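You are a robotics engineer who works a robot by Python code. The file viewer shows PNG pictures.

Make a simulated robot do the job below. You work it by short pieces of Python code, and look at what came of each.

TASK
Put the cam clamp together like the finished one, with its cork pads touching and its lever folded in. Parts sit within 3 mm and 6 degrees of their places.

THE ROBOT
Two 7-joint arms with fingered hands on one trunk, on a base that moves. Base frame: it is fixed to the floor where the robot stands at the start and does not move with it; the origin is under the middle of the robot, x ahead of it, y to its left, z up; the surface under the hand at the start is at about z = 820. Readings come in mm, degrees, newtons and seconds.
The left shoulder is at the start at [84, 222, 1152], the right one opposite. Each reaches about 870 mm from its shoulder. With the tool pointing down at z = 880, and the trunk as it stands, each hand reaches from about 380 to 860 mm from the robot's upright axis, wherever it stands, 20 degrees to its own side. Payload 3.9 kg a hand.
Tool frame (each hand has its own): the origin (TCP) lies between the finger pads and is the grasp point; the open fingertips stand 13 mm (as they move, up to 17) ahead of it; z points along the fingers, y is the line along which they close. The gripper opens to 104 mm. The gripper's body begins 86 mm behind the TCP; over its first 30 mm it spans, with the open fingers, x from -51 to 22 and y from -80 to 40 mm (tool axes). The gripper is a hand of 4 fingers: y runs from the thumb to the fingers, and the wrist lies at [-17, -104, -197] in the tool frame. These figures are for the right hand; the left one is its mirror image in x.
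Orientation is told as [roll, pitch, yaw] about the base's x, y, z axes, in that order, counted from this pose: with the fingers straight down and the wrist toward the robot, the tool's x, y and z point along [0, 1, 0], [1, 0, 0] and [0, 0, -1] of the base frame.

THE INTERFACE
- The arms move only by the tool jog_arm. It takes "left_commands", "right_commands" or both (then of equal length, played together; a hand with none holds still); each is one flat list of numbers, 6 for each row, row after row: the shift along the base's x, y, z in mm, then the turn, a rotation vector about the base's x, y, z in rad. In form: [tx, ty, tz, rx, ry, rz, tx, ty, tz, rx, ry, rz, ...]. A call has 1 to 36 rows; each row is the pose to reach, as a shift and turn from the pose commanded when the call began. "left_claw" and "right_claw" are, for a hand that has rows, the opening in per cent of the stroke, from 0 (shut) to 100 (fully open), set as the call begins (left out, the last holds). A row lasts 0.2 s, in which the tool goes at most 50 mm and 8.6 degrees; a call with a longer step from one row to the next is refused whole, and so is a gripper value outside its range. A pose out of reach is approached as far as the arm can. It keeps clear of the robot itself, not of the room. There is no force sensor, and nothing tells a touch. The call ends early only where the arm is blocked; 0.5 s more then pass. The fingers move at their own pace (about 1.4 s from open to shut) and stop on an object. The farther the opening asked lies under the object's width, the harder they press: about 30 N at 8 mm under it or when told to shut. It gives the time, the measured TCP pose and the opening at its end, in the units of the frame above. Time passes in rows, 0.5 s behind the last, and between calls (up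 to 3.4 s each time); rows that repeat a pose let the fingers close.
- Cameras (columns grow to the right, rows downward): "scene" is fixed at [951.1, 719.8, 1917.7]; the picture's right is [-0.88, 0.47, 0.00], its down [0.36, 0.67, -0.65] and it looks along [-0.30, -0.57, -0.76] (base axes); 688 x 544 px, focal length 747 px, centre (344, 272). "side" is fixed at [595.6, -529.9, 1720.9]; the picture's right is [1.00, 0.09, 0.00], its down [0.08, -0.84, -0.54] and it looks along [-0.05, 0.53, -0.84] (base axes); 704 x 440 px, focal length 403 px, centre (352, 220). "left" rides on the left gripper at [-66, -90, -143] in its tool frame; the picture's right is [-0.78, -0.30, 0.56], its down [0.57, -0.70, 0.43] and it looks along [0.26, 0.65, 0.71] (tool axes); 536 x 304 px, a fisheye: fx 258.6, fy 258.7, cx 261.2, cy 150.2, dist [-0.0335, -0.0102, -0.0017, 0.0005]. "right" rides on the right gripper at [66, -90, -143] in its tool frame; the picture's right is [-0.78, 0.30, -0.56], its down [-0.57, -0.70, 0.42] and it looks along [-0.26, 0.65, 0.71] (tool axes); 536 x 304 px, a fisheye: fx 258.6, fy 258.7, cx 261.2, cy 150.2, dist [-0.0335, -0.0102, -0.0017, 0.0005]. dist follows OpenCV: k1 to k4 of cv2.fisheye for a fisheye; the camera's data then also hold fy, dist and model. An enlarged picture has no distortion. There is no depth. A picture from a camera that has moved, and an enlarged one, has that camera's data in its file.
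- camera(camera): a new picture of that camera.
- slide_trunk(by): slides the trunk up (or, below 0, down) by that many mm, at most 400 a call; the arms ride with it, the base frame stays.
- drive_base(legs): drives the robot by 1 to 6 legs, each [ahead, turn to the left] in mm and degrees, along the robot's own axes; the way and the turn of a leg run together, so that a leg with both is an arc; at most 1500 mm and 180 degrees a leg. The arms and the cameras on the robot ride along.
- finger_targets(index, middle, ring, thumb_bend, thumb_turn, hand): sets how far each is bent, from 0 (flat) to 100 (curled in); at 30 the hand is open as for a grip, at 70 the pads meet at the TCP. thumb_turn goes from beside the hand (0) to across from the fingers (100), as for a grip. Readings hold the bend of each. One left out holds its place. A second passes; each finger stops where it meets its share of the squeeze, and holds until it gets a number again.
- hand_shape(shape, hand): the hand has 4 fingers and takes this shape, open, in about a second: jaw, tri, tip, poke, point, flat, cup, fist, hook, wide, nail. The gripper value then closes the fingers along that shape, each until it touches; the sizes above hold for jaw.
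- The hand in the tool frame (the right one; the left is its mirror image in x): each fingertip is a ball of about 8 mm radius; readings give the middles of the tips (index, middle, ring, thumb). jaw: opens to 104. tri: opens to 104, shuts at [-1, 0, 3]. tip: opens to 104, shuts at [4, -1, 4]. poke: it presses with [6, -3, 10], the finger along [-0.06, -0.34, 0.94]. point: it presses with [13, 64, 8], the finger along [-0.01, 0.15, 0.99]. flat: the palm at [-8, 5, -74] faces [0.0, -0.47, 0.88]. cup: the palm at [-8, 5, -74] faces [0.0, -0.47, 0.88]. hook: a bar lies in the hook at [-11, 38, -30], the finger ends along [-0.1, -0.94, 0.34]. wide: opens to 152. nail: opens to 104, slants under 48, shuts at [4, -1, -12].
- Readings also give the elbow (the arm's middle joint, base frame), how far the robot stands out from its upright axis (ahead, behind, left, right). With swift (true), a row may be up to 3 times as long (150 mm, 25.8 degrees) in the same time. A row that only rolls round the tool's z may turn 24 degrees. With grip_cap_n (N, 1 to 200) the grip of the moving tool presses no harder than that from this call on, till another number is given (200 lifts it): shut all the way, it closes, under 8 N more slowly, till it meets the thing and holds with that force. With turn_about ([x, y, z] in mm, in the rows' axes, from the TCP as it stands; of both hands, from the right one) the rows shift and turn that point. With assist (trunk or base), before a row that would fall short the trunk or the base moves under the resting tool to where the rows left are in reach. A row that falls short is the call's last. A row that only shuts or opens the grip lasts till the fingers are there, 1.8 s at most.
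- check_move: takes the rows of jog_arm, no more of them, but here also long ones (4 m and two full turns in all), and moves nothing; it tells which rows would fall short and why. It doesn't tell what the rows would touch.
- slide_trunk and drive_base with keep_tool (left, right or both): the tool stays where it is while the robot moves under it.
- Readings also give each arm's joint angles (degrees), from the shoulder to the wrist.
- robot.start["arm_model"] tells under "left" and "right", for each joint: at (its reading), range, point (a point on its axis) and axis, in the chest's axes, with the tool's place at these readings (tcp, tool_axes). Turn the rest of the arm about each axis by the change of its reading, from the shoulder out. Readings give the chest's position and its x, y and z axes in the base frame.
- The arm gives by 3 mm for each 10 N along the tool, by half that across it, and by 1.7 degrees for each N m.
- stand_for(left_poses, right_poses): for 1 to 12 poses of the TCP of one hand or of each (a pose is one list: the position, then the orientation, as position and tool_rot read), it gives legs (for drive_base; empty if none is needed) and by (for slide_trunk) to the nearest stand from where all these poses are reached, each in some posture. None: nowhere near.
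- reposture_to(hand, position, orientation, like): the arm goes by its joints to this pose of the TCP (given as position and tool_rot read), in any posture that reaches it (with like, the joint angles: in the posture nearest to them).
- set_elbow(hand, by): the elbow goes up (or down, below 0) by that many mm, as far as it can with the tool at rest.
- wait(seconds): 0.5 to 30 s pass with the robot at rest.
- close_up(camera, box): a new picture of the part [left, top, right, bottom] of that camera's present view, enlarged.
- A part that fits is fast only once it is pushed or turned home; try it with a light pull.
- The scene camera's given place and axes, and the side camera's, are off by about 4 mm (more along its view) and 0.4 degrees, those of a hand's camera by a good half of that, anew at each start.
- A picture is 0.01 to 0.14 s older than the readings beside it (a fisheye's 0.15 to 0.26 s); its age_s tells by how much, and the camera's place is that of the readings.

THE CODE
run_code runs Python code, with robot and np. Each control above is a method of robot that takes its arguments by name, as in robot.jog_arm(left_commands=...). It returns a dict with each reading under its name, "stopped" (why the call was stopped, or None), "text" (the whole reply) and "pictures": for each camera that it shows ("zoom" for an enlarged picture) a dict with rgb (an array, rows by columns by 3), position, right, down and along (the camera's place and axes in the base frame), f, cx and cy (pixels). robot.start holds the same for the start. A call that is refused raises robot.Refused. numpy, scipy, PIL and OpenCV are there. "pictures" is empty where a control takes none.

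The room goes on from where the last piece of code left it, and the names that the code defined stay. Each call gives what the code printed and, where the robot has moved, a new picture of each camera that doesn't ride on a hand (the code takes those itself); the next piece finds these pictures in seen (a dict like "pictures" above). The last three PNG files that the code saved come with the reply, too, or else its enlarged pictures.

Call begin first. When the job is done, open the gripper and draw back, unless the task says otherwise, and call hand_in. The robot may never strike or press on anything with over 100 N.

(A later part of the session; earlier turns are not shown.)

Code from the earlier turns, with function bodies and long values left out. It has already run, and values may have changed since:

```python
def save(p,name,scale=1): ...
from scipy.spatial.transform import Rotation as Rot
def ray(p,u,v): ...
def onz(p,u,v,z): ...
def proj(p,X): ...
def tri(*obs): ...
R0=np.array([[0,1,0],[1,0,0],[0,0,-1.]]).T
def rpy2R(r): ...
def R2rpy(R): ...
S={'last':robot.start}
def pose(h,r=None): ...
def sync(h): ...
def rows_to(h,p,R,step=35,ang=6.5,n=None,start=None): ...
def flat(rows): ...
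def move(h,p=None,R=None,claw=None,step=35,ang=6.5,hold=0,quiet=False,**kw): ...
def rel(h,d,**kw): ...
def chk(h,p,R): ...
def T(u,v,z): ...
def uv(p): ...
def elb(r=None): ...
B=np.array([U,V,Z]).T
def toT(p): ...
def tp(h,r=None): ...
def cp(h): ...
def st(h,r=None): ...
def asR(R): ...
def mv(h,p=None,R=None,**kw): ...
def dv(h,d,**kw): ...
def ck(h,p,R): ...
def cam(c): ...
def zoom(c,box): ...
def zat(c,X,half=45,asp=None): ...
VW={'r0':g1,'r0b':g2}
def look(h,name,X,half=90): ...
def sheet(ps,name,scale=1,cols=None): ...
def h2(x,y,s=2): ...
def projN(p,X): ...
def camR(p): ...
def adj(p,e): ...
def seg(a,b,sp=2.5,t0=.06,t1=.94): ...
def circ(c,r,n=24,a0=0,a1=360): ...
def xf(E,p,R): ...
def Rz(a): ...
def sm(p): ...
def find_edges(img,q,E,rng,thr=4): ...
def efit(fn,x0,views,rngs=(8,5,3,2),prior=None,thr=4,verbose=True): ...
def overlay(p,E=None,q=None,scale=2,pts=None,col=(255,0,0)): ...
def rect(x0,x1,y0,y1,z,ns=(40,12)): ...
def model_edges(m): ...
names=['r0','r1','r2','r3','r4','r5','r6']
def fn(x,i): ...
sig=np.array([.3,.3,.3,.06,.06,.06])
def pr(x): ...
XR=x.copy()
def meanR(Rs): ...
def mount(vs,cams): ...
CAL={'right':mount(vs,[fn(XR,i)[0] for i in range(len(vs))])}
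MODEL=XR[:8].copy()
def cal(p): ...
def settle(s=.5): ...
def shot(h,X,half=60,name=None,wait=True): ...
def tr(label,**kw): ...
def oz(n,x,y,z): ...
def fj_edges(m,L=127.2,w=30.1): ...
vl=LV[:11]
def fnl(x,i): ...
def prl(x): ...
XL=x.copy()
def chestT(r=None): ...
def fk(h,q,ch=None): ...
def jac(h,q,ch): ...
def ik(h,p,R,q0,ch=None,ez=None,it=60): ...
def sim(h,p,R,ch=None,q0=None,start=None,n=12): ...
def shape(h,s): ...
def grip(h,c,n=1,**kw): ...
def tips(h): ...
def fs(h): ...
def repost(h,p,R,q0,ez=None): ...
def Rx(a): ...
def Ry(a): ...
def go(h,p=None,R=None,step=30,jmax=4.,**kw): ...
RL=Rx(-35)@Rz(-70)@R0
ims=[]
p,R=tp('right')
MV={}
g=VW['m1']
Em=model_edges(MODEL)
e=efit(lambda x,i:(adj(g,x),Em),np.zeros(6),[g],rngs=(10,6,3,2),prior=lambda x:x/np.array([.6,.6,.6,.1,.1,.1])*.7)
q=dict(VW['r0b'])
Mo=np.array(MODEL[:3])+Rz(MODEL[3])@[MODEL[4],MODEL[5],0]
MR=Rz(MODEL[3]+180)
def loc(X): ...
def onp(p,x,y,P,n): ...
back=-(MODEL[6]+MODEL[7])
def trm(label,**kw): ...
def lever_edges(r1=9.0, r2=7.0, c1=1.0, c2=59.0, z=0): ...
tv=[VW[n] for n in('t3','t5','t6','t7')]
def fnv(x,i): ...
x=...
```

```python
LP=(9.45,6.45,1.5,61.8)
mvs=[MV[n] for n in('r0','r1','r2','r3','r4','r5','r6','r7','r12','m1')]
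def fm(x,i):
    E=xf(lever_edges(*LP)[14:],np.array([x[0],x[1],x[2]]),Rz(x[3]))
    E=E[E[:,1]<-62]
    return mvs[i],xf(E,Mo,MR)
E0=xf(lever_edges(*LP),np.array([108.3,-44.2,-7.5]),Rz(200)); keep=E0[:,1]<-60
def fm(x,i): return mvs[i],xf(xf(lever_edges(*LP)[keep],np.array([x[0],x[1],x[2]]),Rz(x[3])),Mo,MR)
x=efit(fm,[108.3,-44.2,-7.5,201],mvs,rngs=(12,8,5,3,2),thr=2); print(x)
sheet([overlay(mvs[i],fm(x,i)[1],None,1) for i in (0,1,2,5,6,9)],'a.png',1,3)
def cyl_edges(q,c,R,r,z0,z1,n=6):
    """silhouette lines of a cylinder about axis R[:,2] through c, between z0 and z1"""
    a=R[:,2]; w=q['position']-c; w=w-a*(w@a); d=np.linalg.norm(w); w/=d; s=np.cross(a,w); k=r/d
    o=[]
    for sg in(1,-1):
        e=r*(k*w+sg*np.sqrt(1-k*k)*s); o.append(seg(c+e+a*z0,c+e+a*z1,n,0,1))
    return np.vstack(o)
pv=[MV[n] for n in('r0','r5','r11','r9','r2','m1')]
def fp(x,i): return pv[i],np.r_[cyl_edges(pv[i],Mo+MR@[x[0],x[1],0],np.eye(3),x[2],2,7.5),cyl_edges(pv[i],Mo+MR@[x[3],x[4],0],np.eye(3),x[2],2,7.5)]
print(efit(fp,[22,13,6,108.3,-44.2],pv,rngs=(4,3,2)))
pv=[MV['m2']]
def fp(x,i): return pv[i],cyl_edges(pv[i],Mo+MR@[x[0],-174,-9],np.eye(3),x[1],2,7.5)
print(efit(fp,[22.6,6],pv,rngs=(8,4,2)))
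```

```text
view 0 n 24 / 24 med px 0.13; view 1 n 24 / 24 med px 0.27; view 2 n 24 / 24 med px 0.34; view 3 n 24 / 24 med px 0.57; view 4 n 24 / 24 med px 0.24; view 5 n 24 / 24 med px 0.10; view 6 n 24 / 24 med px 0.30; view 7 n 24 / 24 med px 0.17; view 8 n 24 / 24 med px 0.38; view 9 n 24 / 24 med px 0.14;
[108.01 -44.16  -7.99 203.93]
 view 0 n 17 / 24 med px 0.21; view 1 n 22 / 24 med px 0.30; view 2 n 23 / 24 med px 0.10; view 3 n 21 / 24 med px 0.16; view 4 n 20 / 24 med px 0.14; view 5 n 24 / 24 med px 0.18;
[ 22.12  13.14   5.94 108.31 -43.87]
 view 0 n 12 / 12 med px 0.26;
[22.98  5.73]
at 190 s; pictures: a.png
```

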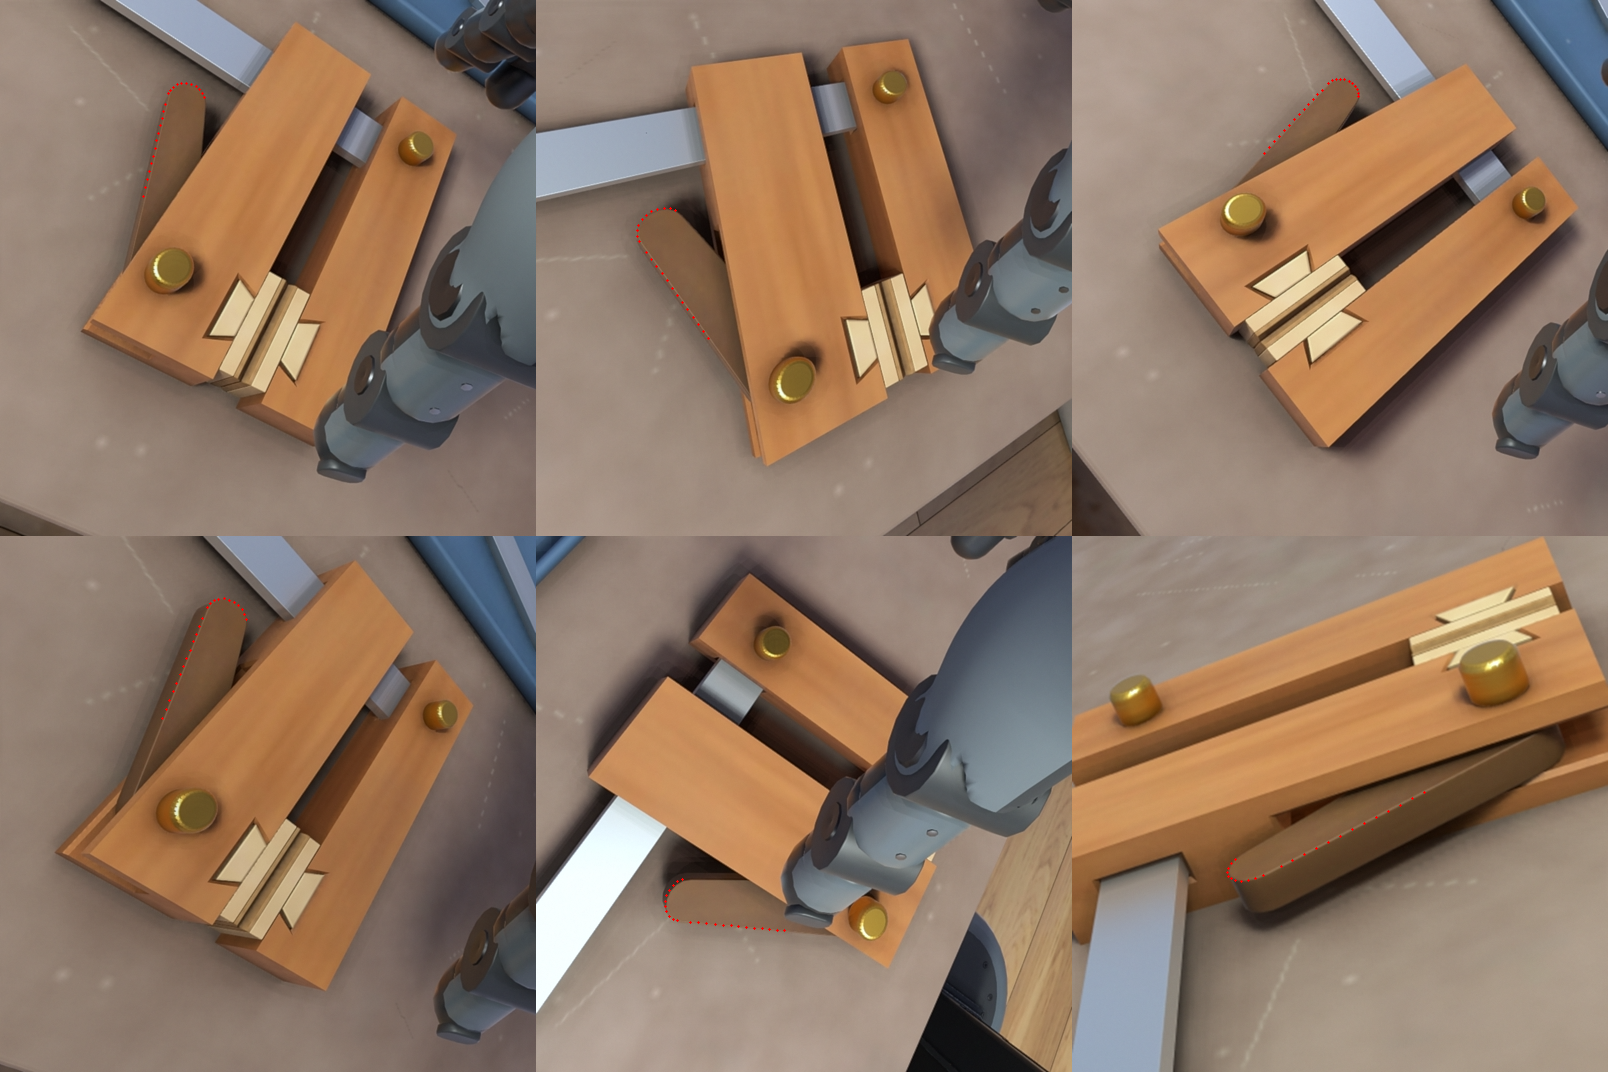

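```python
go('left',[490,380,1000],[0,0,-30])
go('left',[340,700,1000],[0,0,-40])
settle(); g=cam('left'); save(g,'a.png',2); VW['under']=cal(g)
```

```text
Traceback (most recent call last):
  File "code31", line 2, in <module>
    go('left',[490,380,1000],[0,0,-30])
    ~~^^^^^^^^^^^^^^^^^^^^^^^^^^^^^^^^^
  File "code27", line 10, in go
    if not c.startswith('every'): raise RuntimeError(c)
                                  ^^^^^^^^^^^^^^^^^^^^^
RuntimeError: left hand would fall short: row 3 (row 3: joint 4, 6 at its end (1 is at the shoulder); short by 7.0 mm and 3.0 degrees; another posture of the arm reaches the last pose; with assist the robot looks for a place from which the rows are in reach)
left fingertips at the last pose, as now bent (base frame): [[624.0, 111.0, 997.0], [643.0, 124.0, 996.0], [662.0, 139.0, 1000.0], [561.0, 213.0, 999.0]]
at 192 s; pictures: scene, side
```

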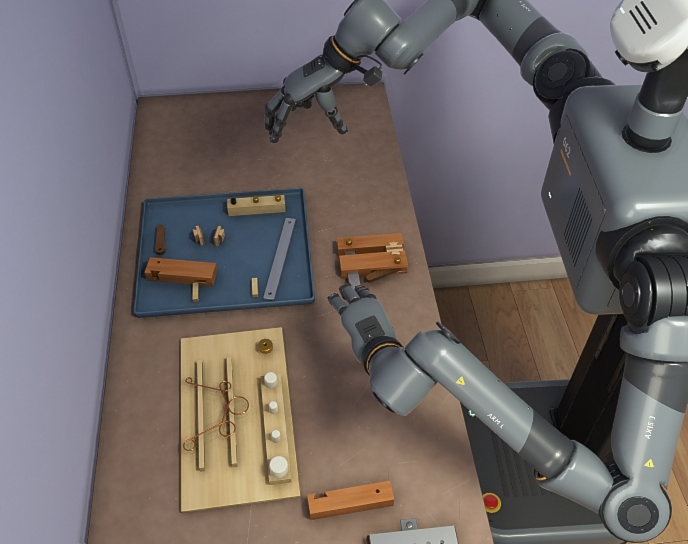

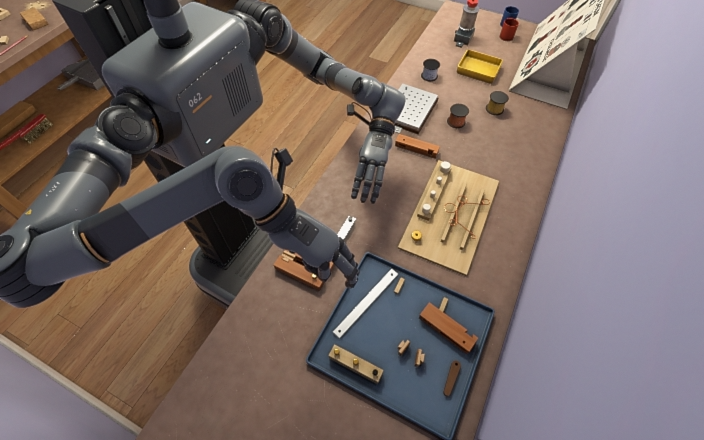

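```python
go('left',[540,400,1000],None)
go('left',[540,560,1000],[0,0,-40])
for p,R in(([340,720,1000],[0,0,-40]),([320,760,1000],[0,0,-50]),([330,760,1000],[0,0,-20])):
    Q,e,pts=sim('left',p,R); print(Q[-1],e,pts[3],ck('left',p,R)[:160])
```

```text
left pos [539.57 400.28 998.9 ] rot [-11.1 -28.5 -67.4] w 103.8 | cmd [ 540.  400. 1000.] [-11.17 -28.02 -67.2 ] | J [ 12  46   7 120 104 -76 -29] elb [209. 670. 965.] | stop None t 195.5
left pos [ 539.88  560.26 1000.8 ] rot [  0.1  -0.4 -40.1] w 103.8 | cmd [ 540.  560. 1000.] [  0.   0. -40.] | J [  2  66  17 126  84 -82  -6] elb [ 167.  727. 1041.] | stop None t 198.3
[ -28.64   44.49   64.6   130.04   99.85 -104.8   -33.48] 0.0015108439455539897 [ 11.15 682.39 988.48] every row is in reach
left fingertips at the last pose, as now bent (base frame): [[605.0, 479.0, 997.0], [626.0, 488.0, 996.0], [647.0, 499.0, 1000.0], [560.0,
[ -27.69   47.75   66.83  119.75  104.59 -111.99  -46.71] 0.002363334058731164 [ 19.07 693.45 999.38] every row is in reach
left fingertips at the last pose, as now bent (base frame): [[591.0, 521.0, 997.0], [613.0, 527.0, 996.0], [636.0, 534.0, 1000.0], [567.0,
[-31.83  41.4   67.78 130.62  90.52 -99.86 -23.21] 0.002658258512076757 [ -7.85 670.6  985.65] every row is in reach
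left fingertips at the last pose, as now bent (base frame): [[629.0, 529.0, 997.0], [646.0, 545.0, 996.0], [662.0, 562.0, 1000.0], [550.0,
at 199 s; pictures: scene, side
```

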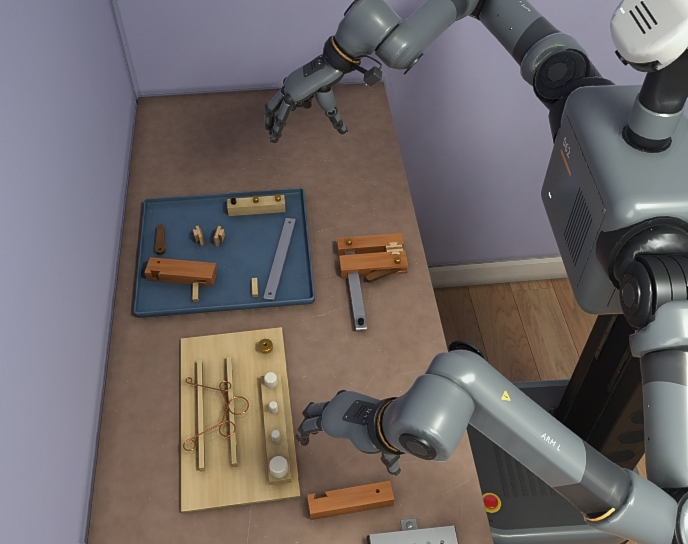

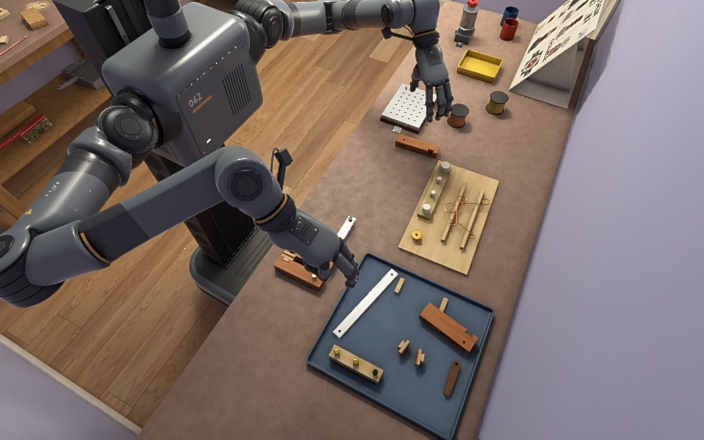

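```python
go('left',[340,720,1000],[0,0,-40])
settle(); g=cam('left'); save(g,'a.png',2); VW['under']=cal(g)
go('left',[540,560,1000],[0,0,-40])
```

```text
left pos [ 339.66  720.36 1000.1 ] rot [  0.   -0.2 -40.1] w 103.8 | cmd [ 340.  720. 1000.] [  0.   0. -40.] | J [-35  48  66 129 104 -99 -34] elb [  -9.  689. 1008.] | stop None t 204.4
left pos [ 540.74  559.75 1001.1 ] rot [  0.   -0.2 -40.1] w 103.8 | cmd [ 540.  560. 1000.] [  0.   0. -40.] | J [ -4  79  17 125  92 -70  -6] elb [ 150.  747. 1104.] | stop None t 210.1
at 210 s; pictures: scene, side, a.png
```

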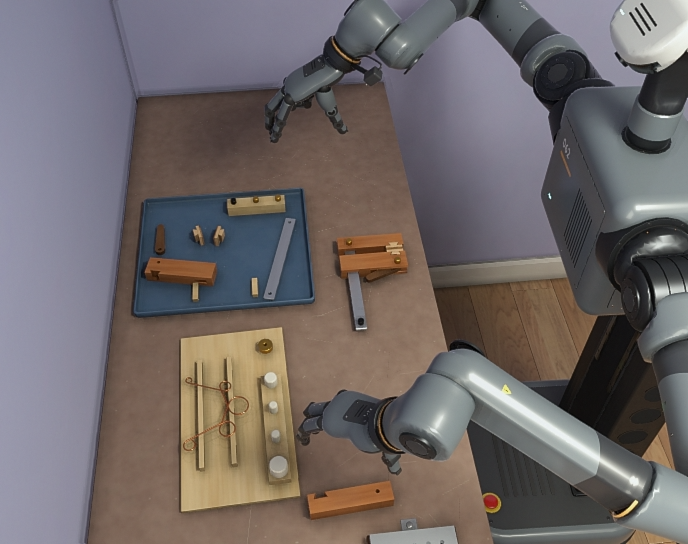

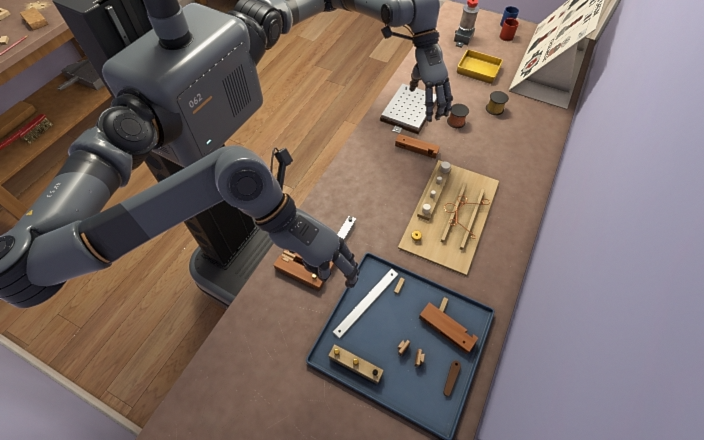

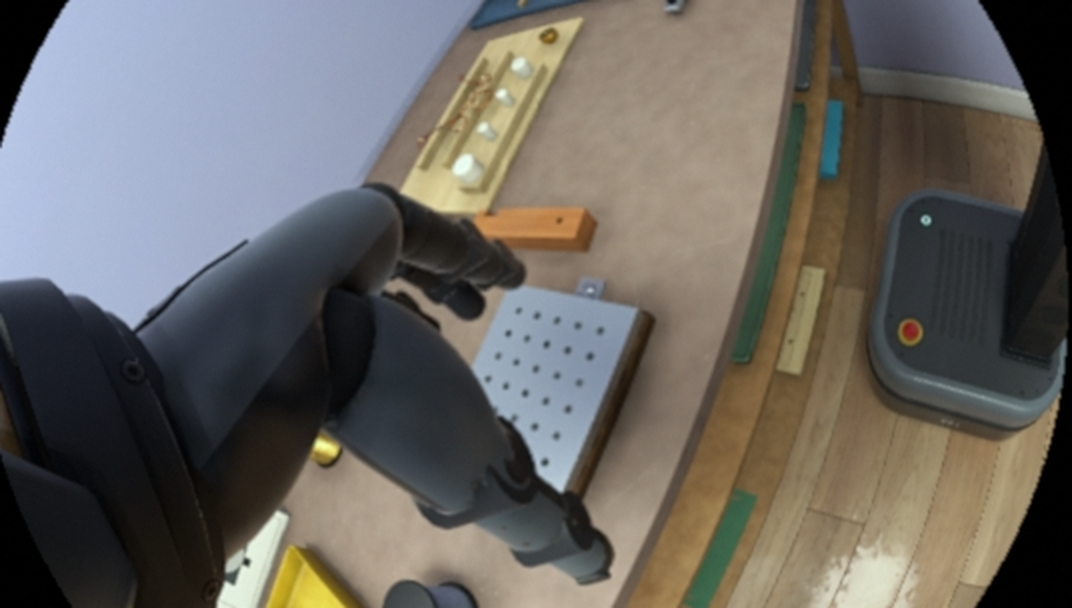

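```python
g=VW['under']
for z in(0,100,200,300): print(z,'leg',oz(g,861,95,z),'shelf',oz(g,838,280,z),oz(g,775,520,z),'base',oz(g,870,320,z),oz(g,890,230,z))
c0=chestT(); print(c0[0])
for du in(0,50,80):
  for dz in (0,-60):
    ch=(c0[0]+[du,0,dz],c0[1]); print('du',du,'dz',dz)
    for p,R in(([812,87,842],[0,0,77.6]),([812,87,842],Ry(-15)@Rz(77.6)@R0),([812,87,842],Rx(20)@Rz(77.6)@R0),([860,-12,836],[0,0,0]),([860,-12,836],[0,-12,0])):
        q,e,pts=ik('right',p,R,[50,50,-20,60,60,-60,40],ch,it=150); print('  ',p,R2rpy(asR(R)).round(),q.round(),'err %.1f'%e,pts[3].round())
```

```text
0 leg [ 382.44 -475.34    0.  ] shelf [389.73 159.3    0.  ] [370.05 730.61   0.  ] base [289.   244.55   0.  ] [270.32  -2.53   0.  ]
100 leg [ 368.7  -370.34  100.  ] shelf [375.35 208.93 100.  ] [357.38 730.4  100.  ] base [283.4  286.74 100.  ] [266.35  61.22 100.  ]
200 leg [ 354.95 -265.34  200.  ] shelf [360.96 258.56 200.  ] [344.71 730.19 200.  ] base [277.8  328.94 200.  ] [262.39 124.97 200.  ]
300 leg [ 341.2  -160.34  300.  ] shelf [346.58 308.2  300.  ] [332.05 729.98 300.  ] base [272.21 371.13 300.  ] [258.42 188.72 300.  ]
[  40.54  244.79 1147.7 ]
du 0 dz 0
   [812, 87, 842] [ 0.  0. 78.] [ 76.  17. -42.  17.  92. -74. -76.] err 52.1 [ 408.   17. 1112.]
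   [812, 87, 842] [-15.  -3.  78.] [ 71.  21. -40.  27.  91. -62. -81.] err 6.6 [ 402.  -10. 1093.]
   [812, 87, 842] [  4. -20.  77.] [ 68.  21. -19.  24.  91. -79. -80.] err 64.7 [ 398.  -20. 1083.]
   [860, -12, 836] [0. 0. 0.] [ 77.  24. -88.  24.  90. -39.  18.] err 9.2 [ 405.   -9. 1105.]
   [860, -12, 836] [  0. -12.   0.] [ 57.  28. -45.  46.  35. -39.  31.] err 0.0 [ 369.  -62. 1033.]
du 0 dz -60
   [812, 87, 842] [ 0.  0. 78.] [ 81.  19. -41.  18.  91. -78. -72.] err 41.0 [ 411.   14. 1078.]
   [812, 87, 842] [-15.  -3.  78.] [ 72.  24. -34.  34.  85. -68. -74.] err 0.0 [ 403.  -23. 1045.]
   [812, 87, 842] [  4. -20.  77.] [ 72.  23. -19.  25.  91. -83. -76.] err 54.1 [ 403.  -24. 1046.]
   [860, -12, 836] [0. 0. 0.] [ 74.  23. -46.  27.  53. -53.  15.] err 0.0 [ 404.  -14. 1045.]
   [860, -12, 836] [  0. -12.   0.] [ 59.  32. -43.  54.  37. -47.  31.] err 0.0 [370. -80. 991.]
du 50 dz 0
   [812, 87, 842] [ 0.  0. 78.] [ 77.  17. -40.  15.  92. -75. -77.] err 4.7 [ 459.   17. 1116.]
   [812, 87, 842] [-15.  -3.  78.] [ 55.  32. -37.  63.  81. -63. -63.] err 0.0 [ 409.  -88. 1035.]
   [812, 87, 842] [  4. -20.  77.] [ 69.  21. -17.  20.  91. -80. -83.] err 16.4 [ 449.  -20. 1088.]
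   [860, -12, 836] [0. 0. 0.] [ 55.  33. -44.  58.  42. -56.  29.] err 0.0 [ 409.  -88. 1035.]
   [860, -12, 836] [  0. -12.   0.] [ 46.  36. -42.  69.  28. -46.  39.] err 0.0 [ 377. -113. 1005.]
du 50 dz -60
   [812, 87, 842] [ 0.  0. 78.] [ 73.  24. -34.  35.  85. -81. -65.] err 0.0 [ 453.  -24. 1048.]
   [812, 87, 842] [-15.  -3.  78.] [ 57.  36. -35.  67.  82. -68. -58.] err 0.0 [413. -98. 995.]
   [812, 87, 842] [  4. -20.  77.] [ 72.  23. -17.  22.  91. -84. -78.] err 7.7 [ 453.  -25. 1049.]
   [860, -12, 836] [0. 0. 0.] [ 58.  37. -42.  63.  45. -62.  29.] err 0.0 [ 413. -100.  996.]
   [860, -12, 836] [  0. -12.   0.] [ 49.  40. -41.  75.  32. -53.  38.] err 0.0 [ 383. -126.  967.]
du 80 dz 0
   [812, 87, 842] [ 0.  0. 78.] [ 60.  29. -35.  53.  84. -76. -60.] err 0.0 [ 456.  -64. 1052.]
   [812, 87, 842] [-15.  -3.  78.] [ 49.  37. -37.  75.  80. -62. -57.] err 0.0 [ 416. -116. 1021.]
   [812, 87, 842] [  4. -20.  77.] [ 60.  26. -22.  37.  96. -80. -76.] err 0.0 [ 459.  -55. 1052.]
   [860, -12, 836] [0. 0. 0.] [ 49.  38. -43.  70.  39. -59.  34.] err 0.0 [ 416. -117. 1021.]
   [860, -12, 836] [  0. -12.   0.] [ 40.  40. -41.  79.  25. -49.  42.] err 0.0 [ 384. -135.  994.]
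du 80 dz -60
   [812, 87, 842] [ 0.  0. 78.] [ 62.  32. -34.  58.  85. -81. -54.] err 0.0 [ 459.  -76. 1010.]
   [812, 87, 842] [-15.  -3.  78.] [ 52.  40. -35.  79.  81. -67. -53.] err 0.0 [ 422. -125.  982.]
   [812, 87, 842] [  4. -20.  77.] [ 59.  30. -22.  49.  97. -82. -66.] err 0.0 [453. -77. 995.]
   [860, -12, 836] [0. 0. 0.] [ 52.  41. -41.  75.  43. -65.  34.] err 0.0 [ 422. -127.  983.]
   [860, -12, 836] [  0. -12.   0.] [ 44.  44. -39.  84.  30. -56.  41.] err 0.0 [ 391. -147.  958.]
at 210 s; pictures: none, as the robot has not moved
```

```python
go('left',[580,600,1060],[0,0,-40])
go('right',[600,0,1080],[0,0,0])
r=robot.drive_base(legs=[[52,0]]); S['last']=r; print(r['stopped'],r['robot x, y, heading'])
r=robot.slide_trunk(by=-50); S['last']=r
sync('left');sync('right'); st('left'); st('right'); print(chestT()[0])
ch=chestT()
for p,R in(([812,87,842],[0,0,77.6]),([490,450,835],[0,0,90]),([548,390,835],[0,0,0]),([442,320,835],[0,0,0]),([548,440,858],[0,0,30]),([442,540,858],[0,0,45]),([548,530,850],[0,0,90])):
    q,e,pts=ik('right',p,R,[60,40,-40,110,60,-80,60],ch,it=150,ez=1060); print('  ',p,R,q.round(),'err %.1f'%e,pts[3].round())
    print(robot.stand_for(right_poses=[[float(a) for a in np.r_[B@np.array(p,float),R2rpy(B@asR(R))]]])['text'])
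```

```text
left pos [ 581.5   600.57 1058.6 ] rot [ -0.1  -0.2 -40.1] w 103.8 | cmd [ 580.  600. 1060.] [  0.   0. -40.] | J [ 13  84  10 111 100 -76 -12] elb [ 186.  746. 1132.] | stop None t 213.8
right pos [ 598.54   -0.2  1079.  ] rot [ 0.   0.2 -0.1] w 97.8 | cmd [ 600.    0. 1080.] [0. 0. 0.] | J [ 56  80 -37 125  69 -81  55] elb [ 247. -244. 1167.] | stop None t 215.0
None [176.6, 190.6, -24.3]
left pos [ 635.75  597.42 1009.1 ] rot [  0.   -0.4 -40. ] w 103.8 | cmd [ 635.75  597.42 1009.1 ] [  0.   -0.4 -40. ] | J [ 14  84   9 110 101 -76 -12] elb [ 242.  743. 1080.] | stop None t 217.8
right pos [ 652.58   -2.57 1030.3 ] rot [-0.1 -0.1 -0.2] w 97.8 | cmd [ 652.58   -2.57 1030.3 ] [-0.1 -0.1 -0.2] | J [ 57  80 -37 124  70 -81  55] elb [ 297. -240. 1119.] | stop None t 217.8
[  94.22  241.73 1095.9 ]
   [812, 87, 842] [0, 0, 77.6] [ 73.  28. -46.  38.  97. -76. -64.] err 0.0 [ 454.  -42. 1060.]
legs: [[0.0, -90.0], [225.0, 0.0], [0.0, 180.0]]
by: 0.0
   [490, 450, 835] [0, 0, 90] [ 78.  22. -80. 107.  73. -49.  10.] err 0.0 [ 460.   -3. 1060.]
legs: []
by: 0.0
   [548, 390, 835] [0, 0, 0] [ 80.  17. -86. 109.  42. -92. 109.] err 0.0 [ 461.   24. 1060.]
legs: []
by: 0.0
   [442, 320, 835] [0, 0, 0] [  78.   26.  -92.  135.   38. -102.  122.] err 0.0 [ 458.  -25. 1060.]
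legs: []
by: 0.0
   [548, 440, 858] [0, 0, 30] [ 80.  17. -82. 106.  42. -75.  79.] err 0.0 [ 461.   22. 1060.]
legs: []
by: 0.0
   [442, 540, 858] [0, 0, 45] [ 85.   1. -83. 101.  43. -73.  77.] err 0.0 [ 447.  109. 1060.]
legs: []
by: 0.0
   [548, 530, 850] [0, 0, 90] [ 83.   4. -73.  78.  82. -52.  -5.] err 0.0 [ 452.   91. 1060.]
legs: [[0.0, -90.0], [-75.0, 0.0], [0.0, 90.0]]
by: 0.0
at 218 s; pictures: scene, side
```

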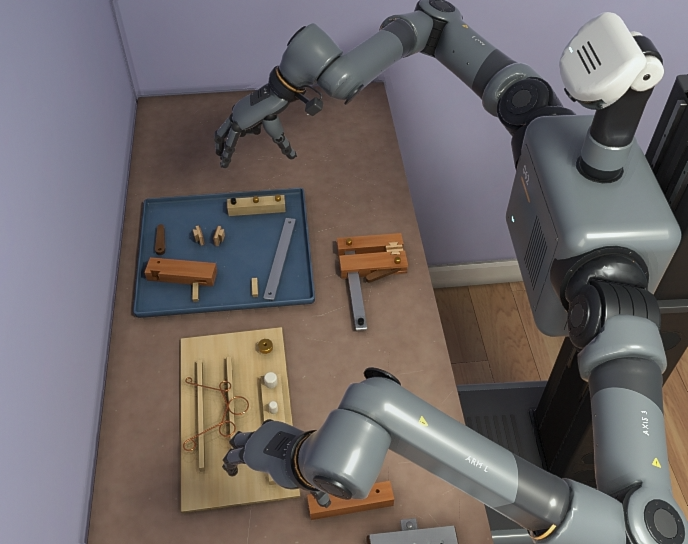

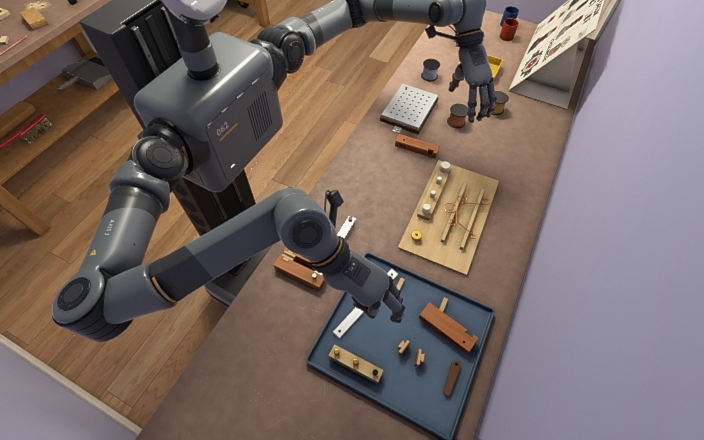

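```python
def poly(P,z=0,n=8,closed=False):
    P=[np.array([a,b,z],float) for a,b in P]
    if closed: P=P+[P[0]]
    return np.vstack([seg(P[i],P[i+1],n if isinstance(n,int) else n[i],.1,.9) for i in range(len(P)-1)])
LJ=127.25
def dove(s): return poly([(101,0),(97.55,8.55*s),(119.05,8.55*s),(115.6,0)],0,[4,8,4])
def jaw_top(w,hole,hr=3.1,dv_=True):
    s=np.sign(w)
    E=[seg([0,0,0],[100,0,0],30,.03,.97),seg([116,0,0],[LJ,0,0],4,.2,.8),seg([0,w,0],[LJ,w,0],36,.03,.97),seg([0,0,0],[0,w,0],14),seg([LJ,0,0],[LJ,w,0],14)]
    if hole is not None: E.append(circ([hole[0],hole[1],0],hr,20))
    if dv_: E.append(dove(s))
    return np.vstack(E)
FJH=np.array([22.1,13.1,0]); SJH=np.array([108.3,-27.9,0])
E_FJ=jaw_top(30.15,FJH); E_SJ=jaw_top(-37.9,SJH)
E_LEV=np.r_[lever_edges(*LP),circ([0,0,0],3.22,16)]
def P6(x): return np.array(x[:3],float),Rz(x[3])@Ry(x[5] if len(x)>4 else 0)@Rx(x[4] if len(x)>4 else 0)
def fitpart(views,E,x0,sd=None,rngs=(10,6,3,2),csig=(.35,.35,.35,.07,.07,.07),thr=3,show=None,verbose=True):
    """x=(u,v,z,yaw[,roll,pitch]); sd: prior sd per element about x0"""
    n=len(x0); x0=np.array(x0,float); sd=np.array(sd if sd is not None else [50]*n,float); cs=np.array(csig)
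    def f(x,i):
        q=adj(views[i],x[n+6*i:n+6*i+6]); p,R=P6(x[:n])
        return q,(xf(E,p,R) if not callable(E) else E(q,p,R))
    x=efit(f,np.r_[x0,np.zeros(6*len(views))],views,rngs=rngs,prior=lambda x:np.r_[(x[:n]-x0)/sd,(x[n:].reshape(-1,6)/cs).ravel()]*.5,thr=thr,verbose=verbose)
    S['ov']=[overlay(views[i],f(x,i)[1],f(x,i)[0],1) for i in range(len(views))]; S['cams']=[f(x,i)[0] for i in range(len(views))]
    if show: sheet(S['ov'],show,min(2,3/len(views)))
    return x[:n]
def W(x,l): p,R=P6(x); return p+R@np.array(l,float)
SJ=fitpart([VW[n] for n in('t3','t5','t6','t7')],E_SJ,[756.9,119.3,850.7,-12.4]); print(SJ)
RG=Rz(SJ[3])@Ry(-12)@Rz(90)@R0
go('right',[700,40,1030],Rz(40)@R0)
go('right',W(SJ,[64,-19,110]),RG,claw=62)
g1=shot('right',W(SJ,[64,-19,0]),70)
go('right',W(SJ,[64,-19,45]),RG)
g2=shot('right',W(SJ,[64,-19,0]),90)
SJ2=fitpart([g1,g2],E_SJ,SJ,show='a.png'); print(SJ2); fs('right')
```

```text
view 0 n 108 / 134 med px 0.14; view 1 n 93 / 134 med px 0.14; view 2 n 124 / 134 med px 0.16; view 3 n 111 / 134 med px 0.12;
[756.76 119.71 849.05 -12.23]
right pos [ 700.14   40.39 1028.8 ] rot [-0.   0.2 39.7] w 97.8 | cmd [ 700.   40. 1030.] [ 0.  0. 40.] | J [ 61  67 -36 106  87 -75   8] elb [ 350. -210. 1097.] | stop None t 223.4
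right pos [816.52  87.37 956.7 ] rot [-11.9   0.2  77.6] w 63.0 | cmd [815.28  87.59 959.05] [-12.     0.    77.77] | J [ 72  40 -43  64  91 -75 -52] elb [ 437. -102. 1082.] | stop None t 227.3
right pos [817.24  87.45 892.3 ] rot [-12.1   0.1  77.6] w 63.0 | cmd [815.28  87.59 894.05] [-12.     0.    77.77] | J [ 66  39 -44  65  89 -70 -54] elb [ 433. -102. 1051.] | stop None t 228.9
 view 0 n 130 / 134 med px 0.13; view 1 n 99 / 134 med px 0.09;
[757.49 120.37 849.19 -12.3 ]
right tri w 63.0 bend [45.0, 45.0, 95.0, 47.0, 99.0] tips [[10.0, 40.7, 3.8], [-10.6, 40.6, 3.5], [-29.9, -7.7, -53.9], [0.0, -40.7, 2.9]]
at 229 s; pictures: scene, side, a.png
```

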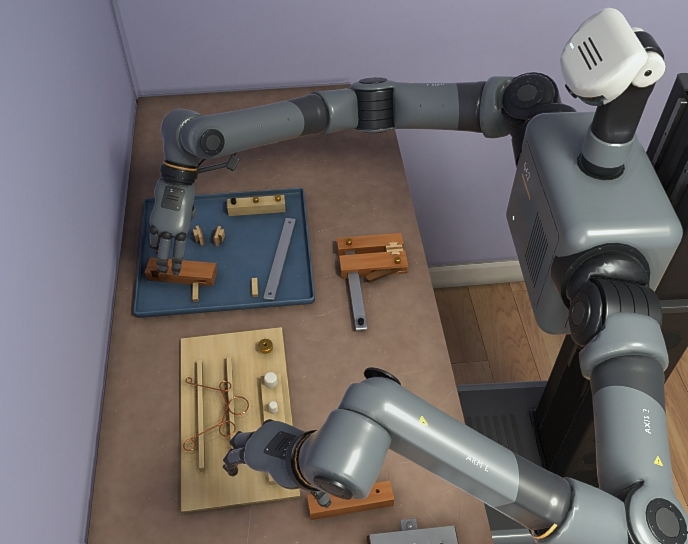

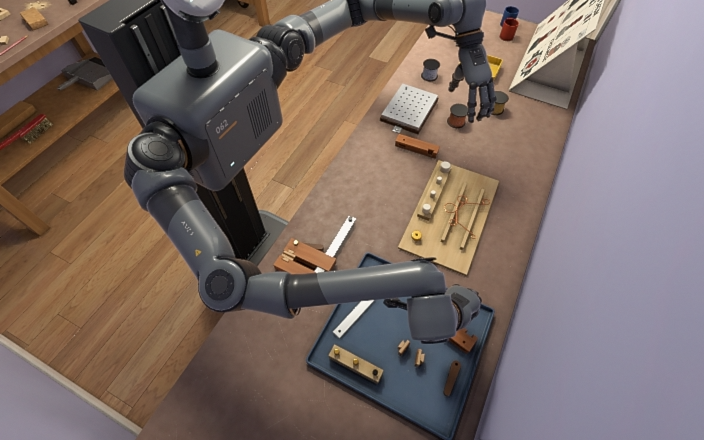

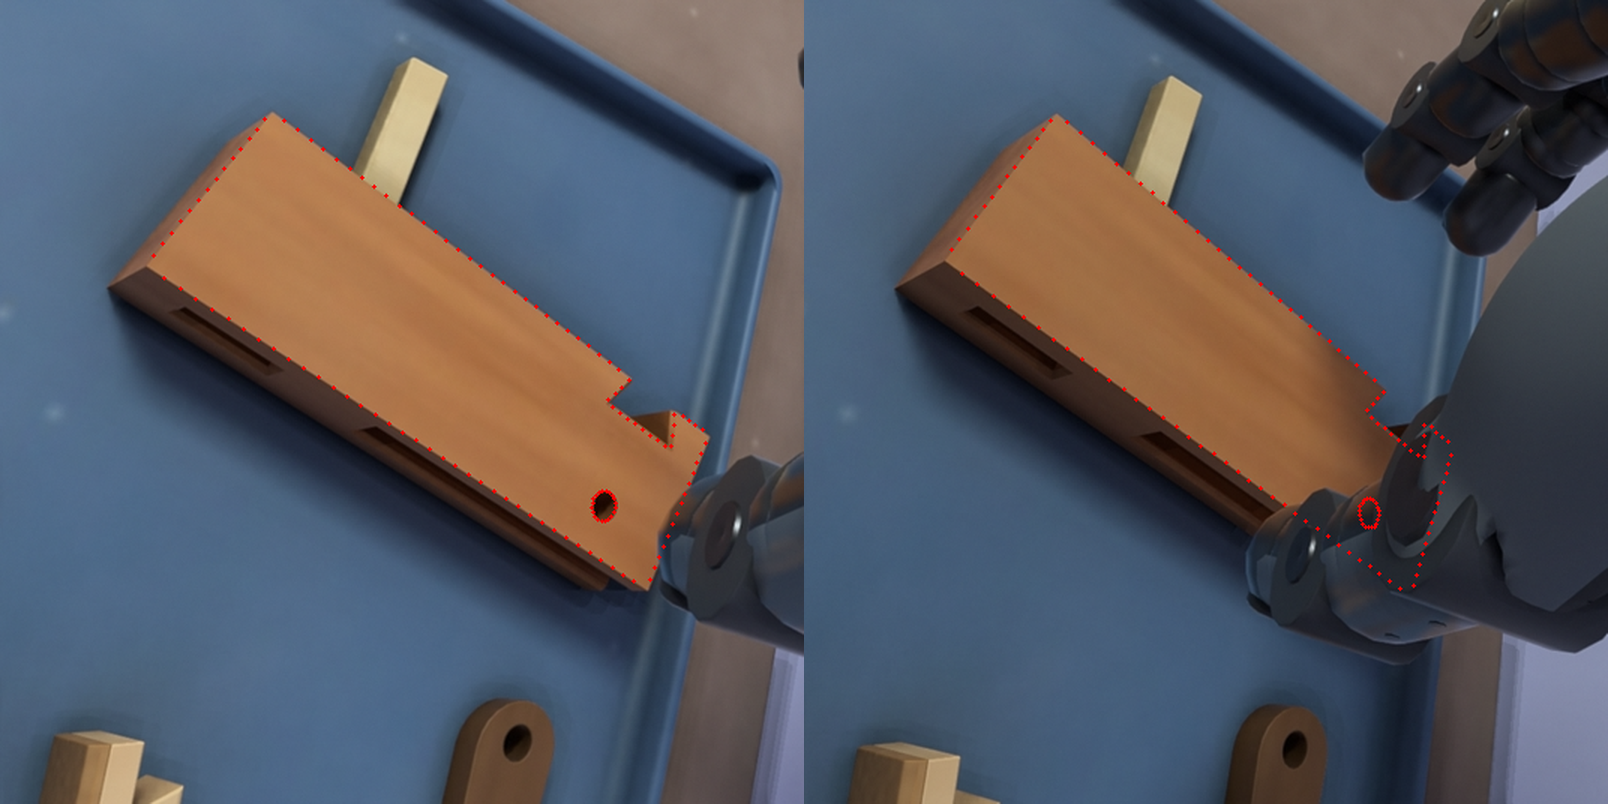

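```python
tv=[VW[n] for n in('t2','t3','t5','t6','t7')]+[g1,g2]
def f(x,i):
    E=E_SJ.copy(); E[:,0]*=x[4]; E[:,1]*=x[5]
    return adj(tv[i],x[6+6*i:12+6*i]),xf(E,x[:3],Rz(x[3]))
x=efit(f,np.r_[SJ,1,1,np.zeros(6*len(tv))],tv,rngs=(8,5,3,2),prior=lambda x:(x[6:].reshape(-1,6)/sig).ravel()*.7)
print(x[:4],x[4]*LJ,x[5]*37.9); print(x[6:].reshape(-1,6))
sheet([overlay(tv[i],f(x,i)[1],f(x,i)[0],1) for i in range(6)],'a.png',1,3)
```

```text
view 0 n 123 / 134 med px 0.06; view 1 n 108 / 134 med px 0.11; view 2 n 93 / 134 med px 0.06; view 3 n 124 / 134 med px 0.08; view 4 n 110 / 134 med px 0.19; view 5 n 130 / 134 med px 0.09; view 6 n 95 / 134 med px 0.15;
[756.77 119.34 850.48 -12.23] 126.59850711174732 37.59723141941666
[[-0.17  0.07 -0.15 -0.02 -0.05  0.  ]
 [-0.27 -0.42 -0.09  0.04 -0.05  0.04]
 [ 0.22 -0.19  0.02  0.    0.03  0.05]
 [-0.21 -0.03  0.23  0.   -0.01 -0.01]
 [ 0.22 -0.2   0.29  0.05  0.04  0.01]
 [-0.01 -0.04  0.29  0.04 -0.   -0.01]
 [-0.38 -0.05 -0.67  0.   -0.05 -0.01]]
at 229 s; pictures: a.png
```

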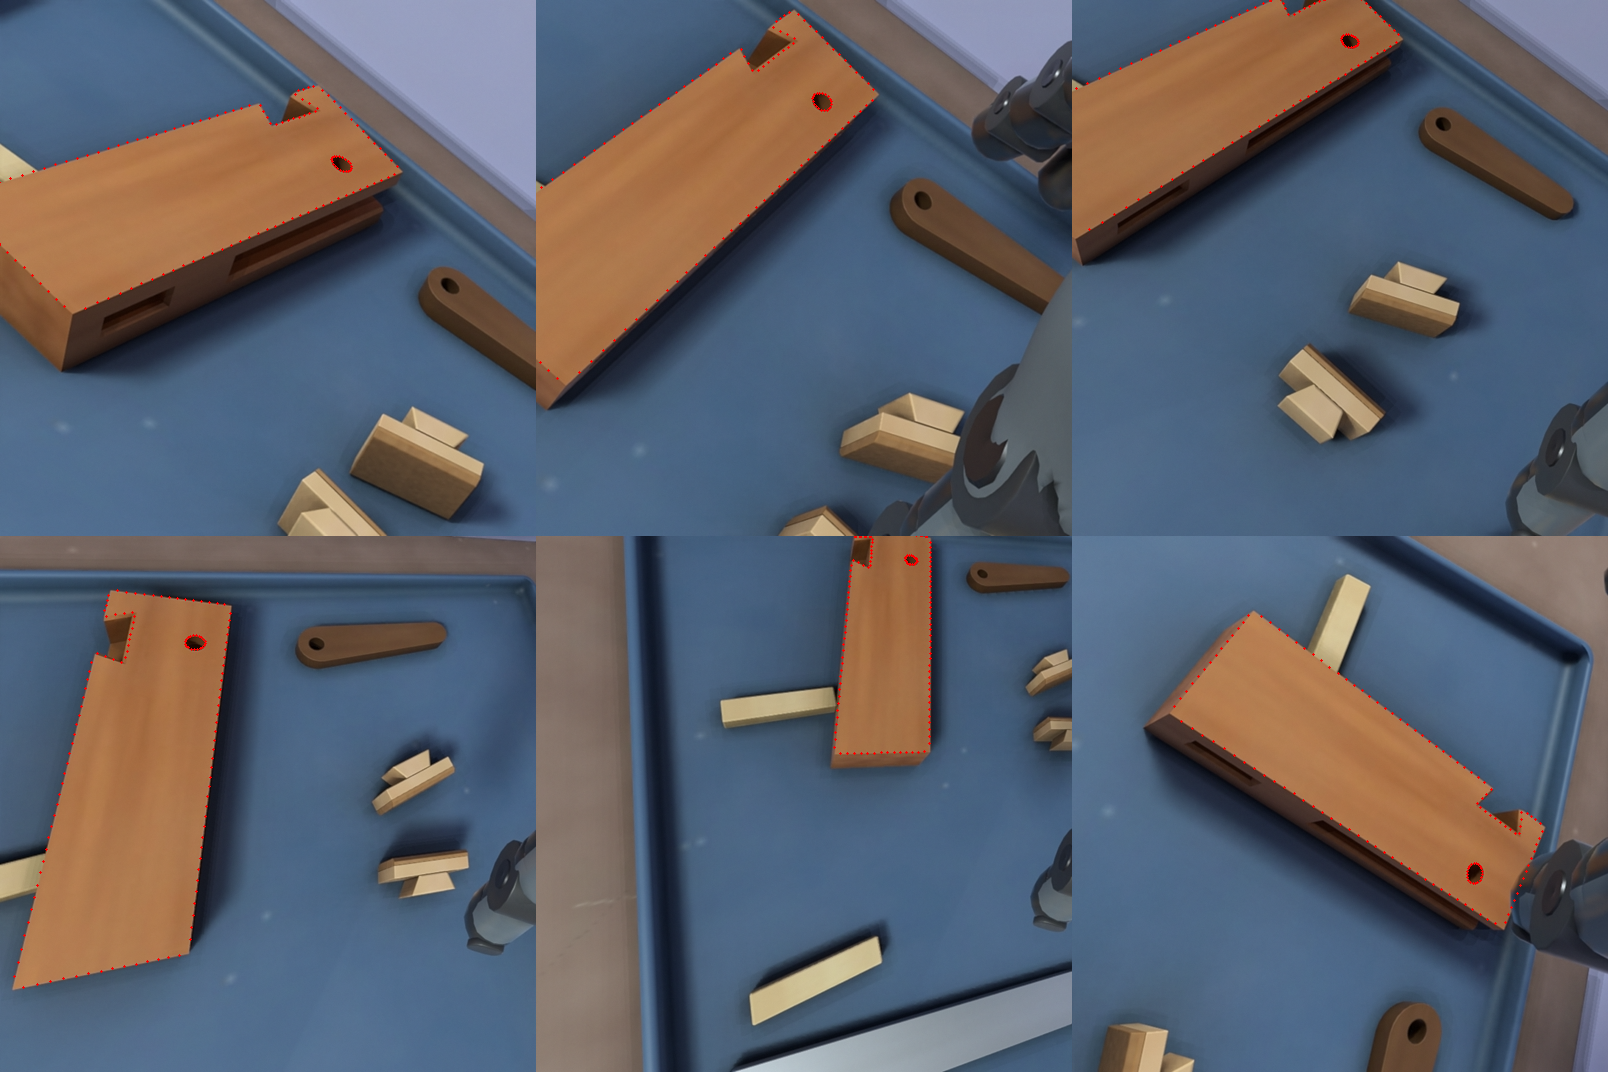

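```python
vs=[VW[n] for n in names]
def pr2(x): return np.r_[pr(x),(x[4]-126.9)/.02]
XR=efit(fn,XR,vs,rngs=(3,2),prior=pr2,verbose=False); print(XR[:14])
def prl2(x): return np.r_[prl(x),(x[7]-126.9)/.02]
XL=efit(fnl,XL,vl,rngs=(3,2),prior=prl2,verbose=False); print(XL[:15])
CAL['right']=mount(vs,[fn(XR,i)[0] for i in range(len(vs))]); CAL['left']=mount(vl,[fnl(XL,i)[0] for i in range(len(vl))]); MODEL=XR[:8].copy()
k=126.9/127.27; LJ=126.9
for E in(E_FJ,E_SJ): E[:,:3]*=k
FJH*=k; SJH*=k
print(CAL['right'][0],CAL['left'][0])
def tool(h):
    """best estimate of the tool pose: reading and camera data averaged"""
    return cal(cam(h))['tool']
def fine(h,p,R=None,n=2,tol=.5,**kw):
    """go to p and correct the arm's own offset"""
    p=np.array(p,float); R=cp(h)[1] if R is None else asR(R)
    off=cp(h)[0]-tool(h)[0]
    go(h,p+off,R,quiet=True,**kw)
    for i in range(n):
        e=p-tool(h)[0]
        if np.linalg.norm(e)<tol+.3: break
        dv(h,e,quiet=True)
    print(h,'at',tool(h)[0],R2rpy(tool(h)[1]),'want',p)
SJ=np.array([757.1,119.8,850.0,-12.25])
fine('right',W(SJ,[63.5,-19,12]),RG,step=10)
fine('right',W(SJ,[63.5,-19,-7.5]),RG,step=6)
g=shot('right',W(SJ,[64,-19,0]),70); save(g,'a.png',1.6)
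save(zat('scene',W(SJ,[64,-19,0]),50),'b.png',1.3)
```

```text
[388.48  36.36 845.47   0.29 126.9   30.12  16.17  37.74   0.85  -0.82  -3.44   0.04  -0.26   0.18]
[454.14 494.04 844.88   1.94  22.03  13.06   3.08 126.9   30.1    0.76  -0.56  -2.76  -0.22   0.12   0.15]
[  66.66  -91.58 -146.66] [ -67.48  -92.29 -146.1 ]
right at [814.7   86.66 862.75] [-12.04   0.09  77.63] want [815.12  87.76 862.  ]
right at [814.12  88.62 843.74] [-12.04   0.16  77.64] want [815.12  87.76 842.5 ]
at 235 s; pictures: scene, side, a.png, b.png
```

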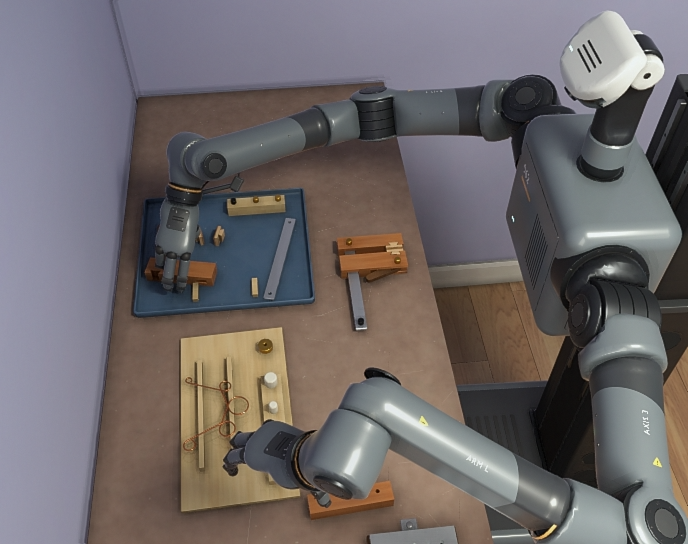

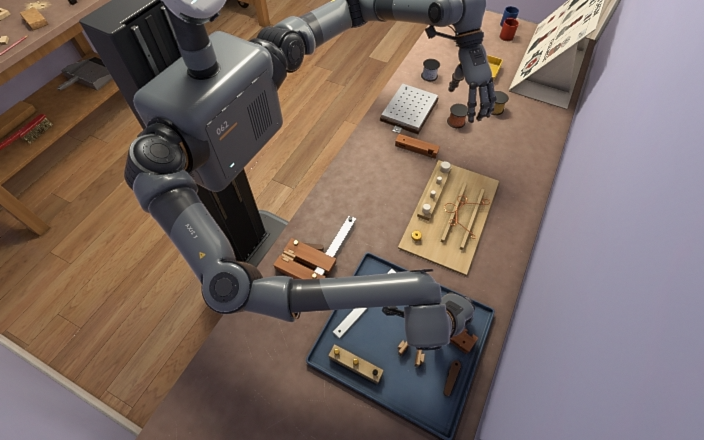

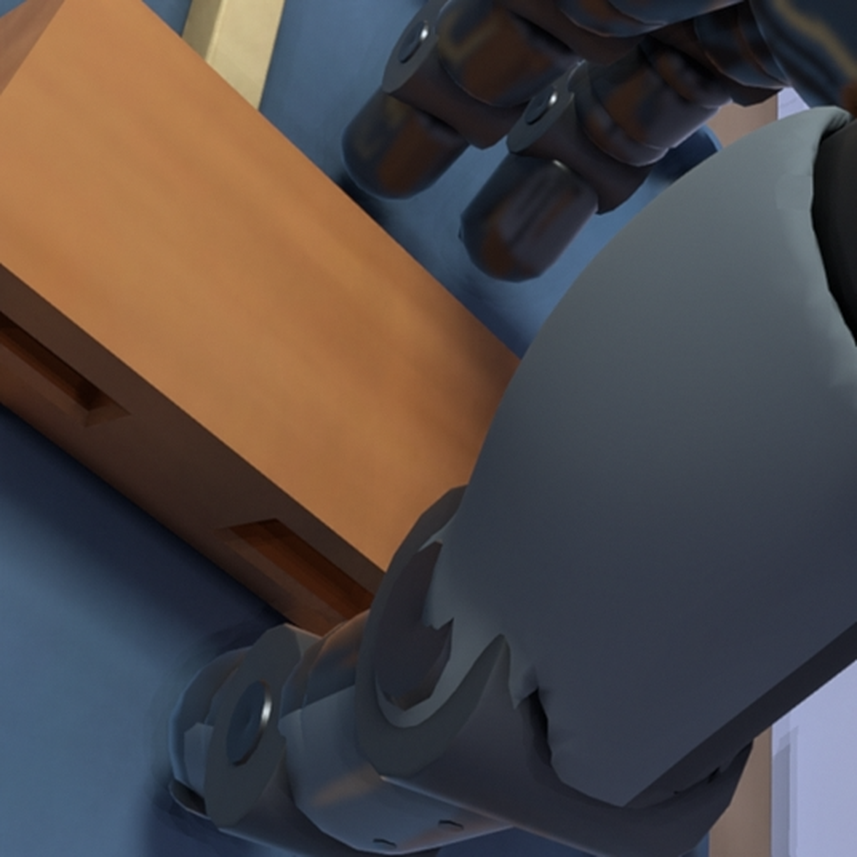

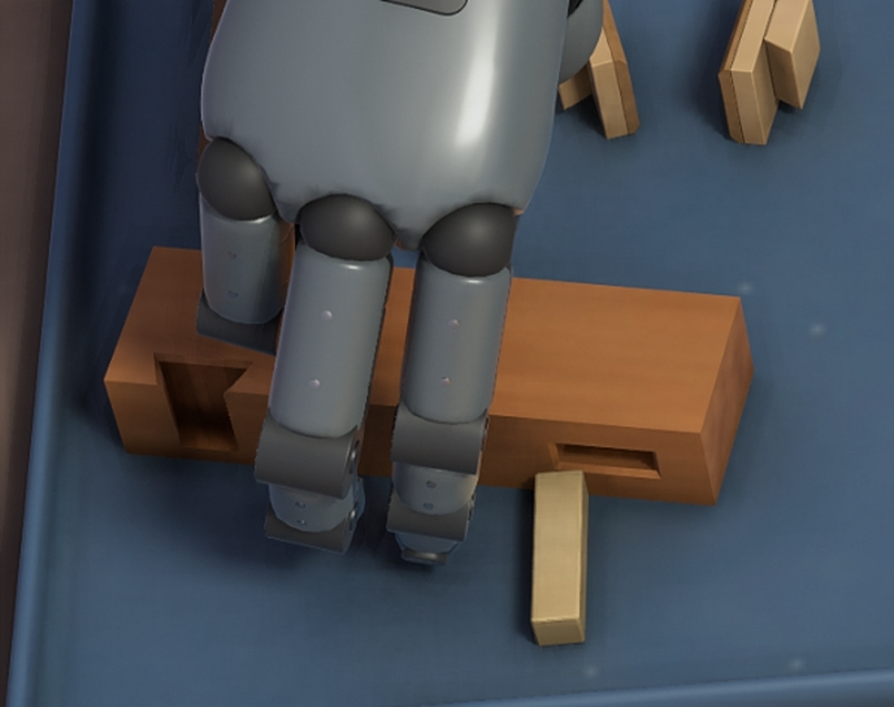

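```python
dv('right',[0.5,-.5,-1],quiet=True)
grip('right',0,n=2,grip_cap_n=14); settle(); fs('right'); st('right')
g=shot('right',W(SJ,[50,-19,0]),90); x=fitpart([g],E_SJ,np.r_[SJ,0,0],show='a.png'); print(x)
dv('right',[0,0,25],step=6); 
g=shot('right',W(SJ,[50,-19,25]),90); x=fitpart([g],E_SJ,x+[0,0,25,0,0,0],show='b.png'); print(x); fs('right')
SJ=x
```

```text
right tri w 31.4 bend [59.0, 59.0, 100.0, 57.0, 100.0] tips [[8.9, 21.9, 4.3], [-10.7, 23.3, 3.2], [-29.9, -5.8, -62.9], [-0.5, -23.8, 2.6]]
right pos [814.55  88.72 843.4 ] rot [-12.    0.2  77.6] w 31.4 | cmd [816.18  89.89 843.48] [-12.     0.    77.77] | J [ 64  37 -46  63  89 -65 -57] elb [ 432.  -97. 1031.] | stop None t 238.0
 view 0 n 64 / 134 med px 0.05;
[756.86 119.74 848.27 -11.8   -6.28  -0.07]
right pos [816.09  88.92 866.8 ] rot [-12.    0.2  77.6] w 31.3 | cmd [816.18  89.89 868.48] [-12.     0.    77.77] | J [ 65  38 -46  64  89 -67 -55] elb [ 430.  -98. 1040.] | stop None t 239.8
 view 0 n 64 / 134 med px 0.09;
[758.84 120.27 872.97 -13.15  -5.87  -0.69]
right tri w 30.0 bend [59.0, 59.0, 100.0, 59.0, 100.0] tips [[8.9, 21.9, 4.3], [-10.7, 23.3, 3.2], [-29.9, -3.9, -64.6], [0.6, -24.1, 3.3]]
at 240 s; pictures: scene, side, a.png, b.png
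```

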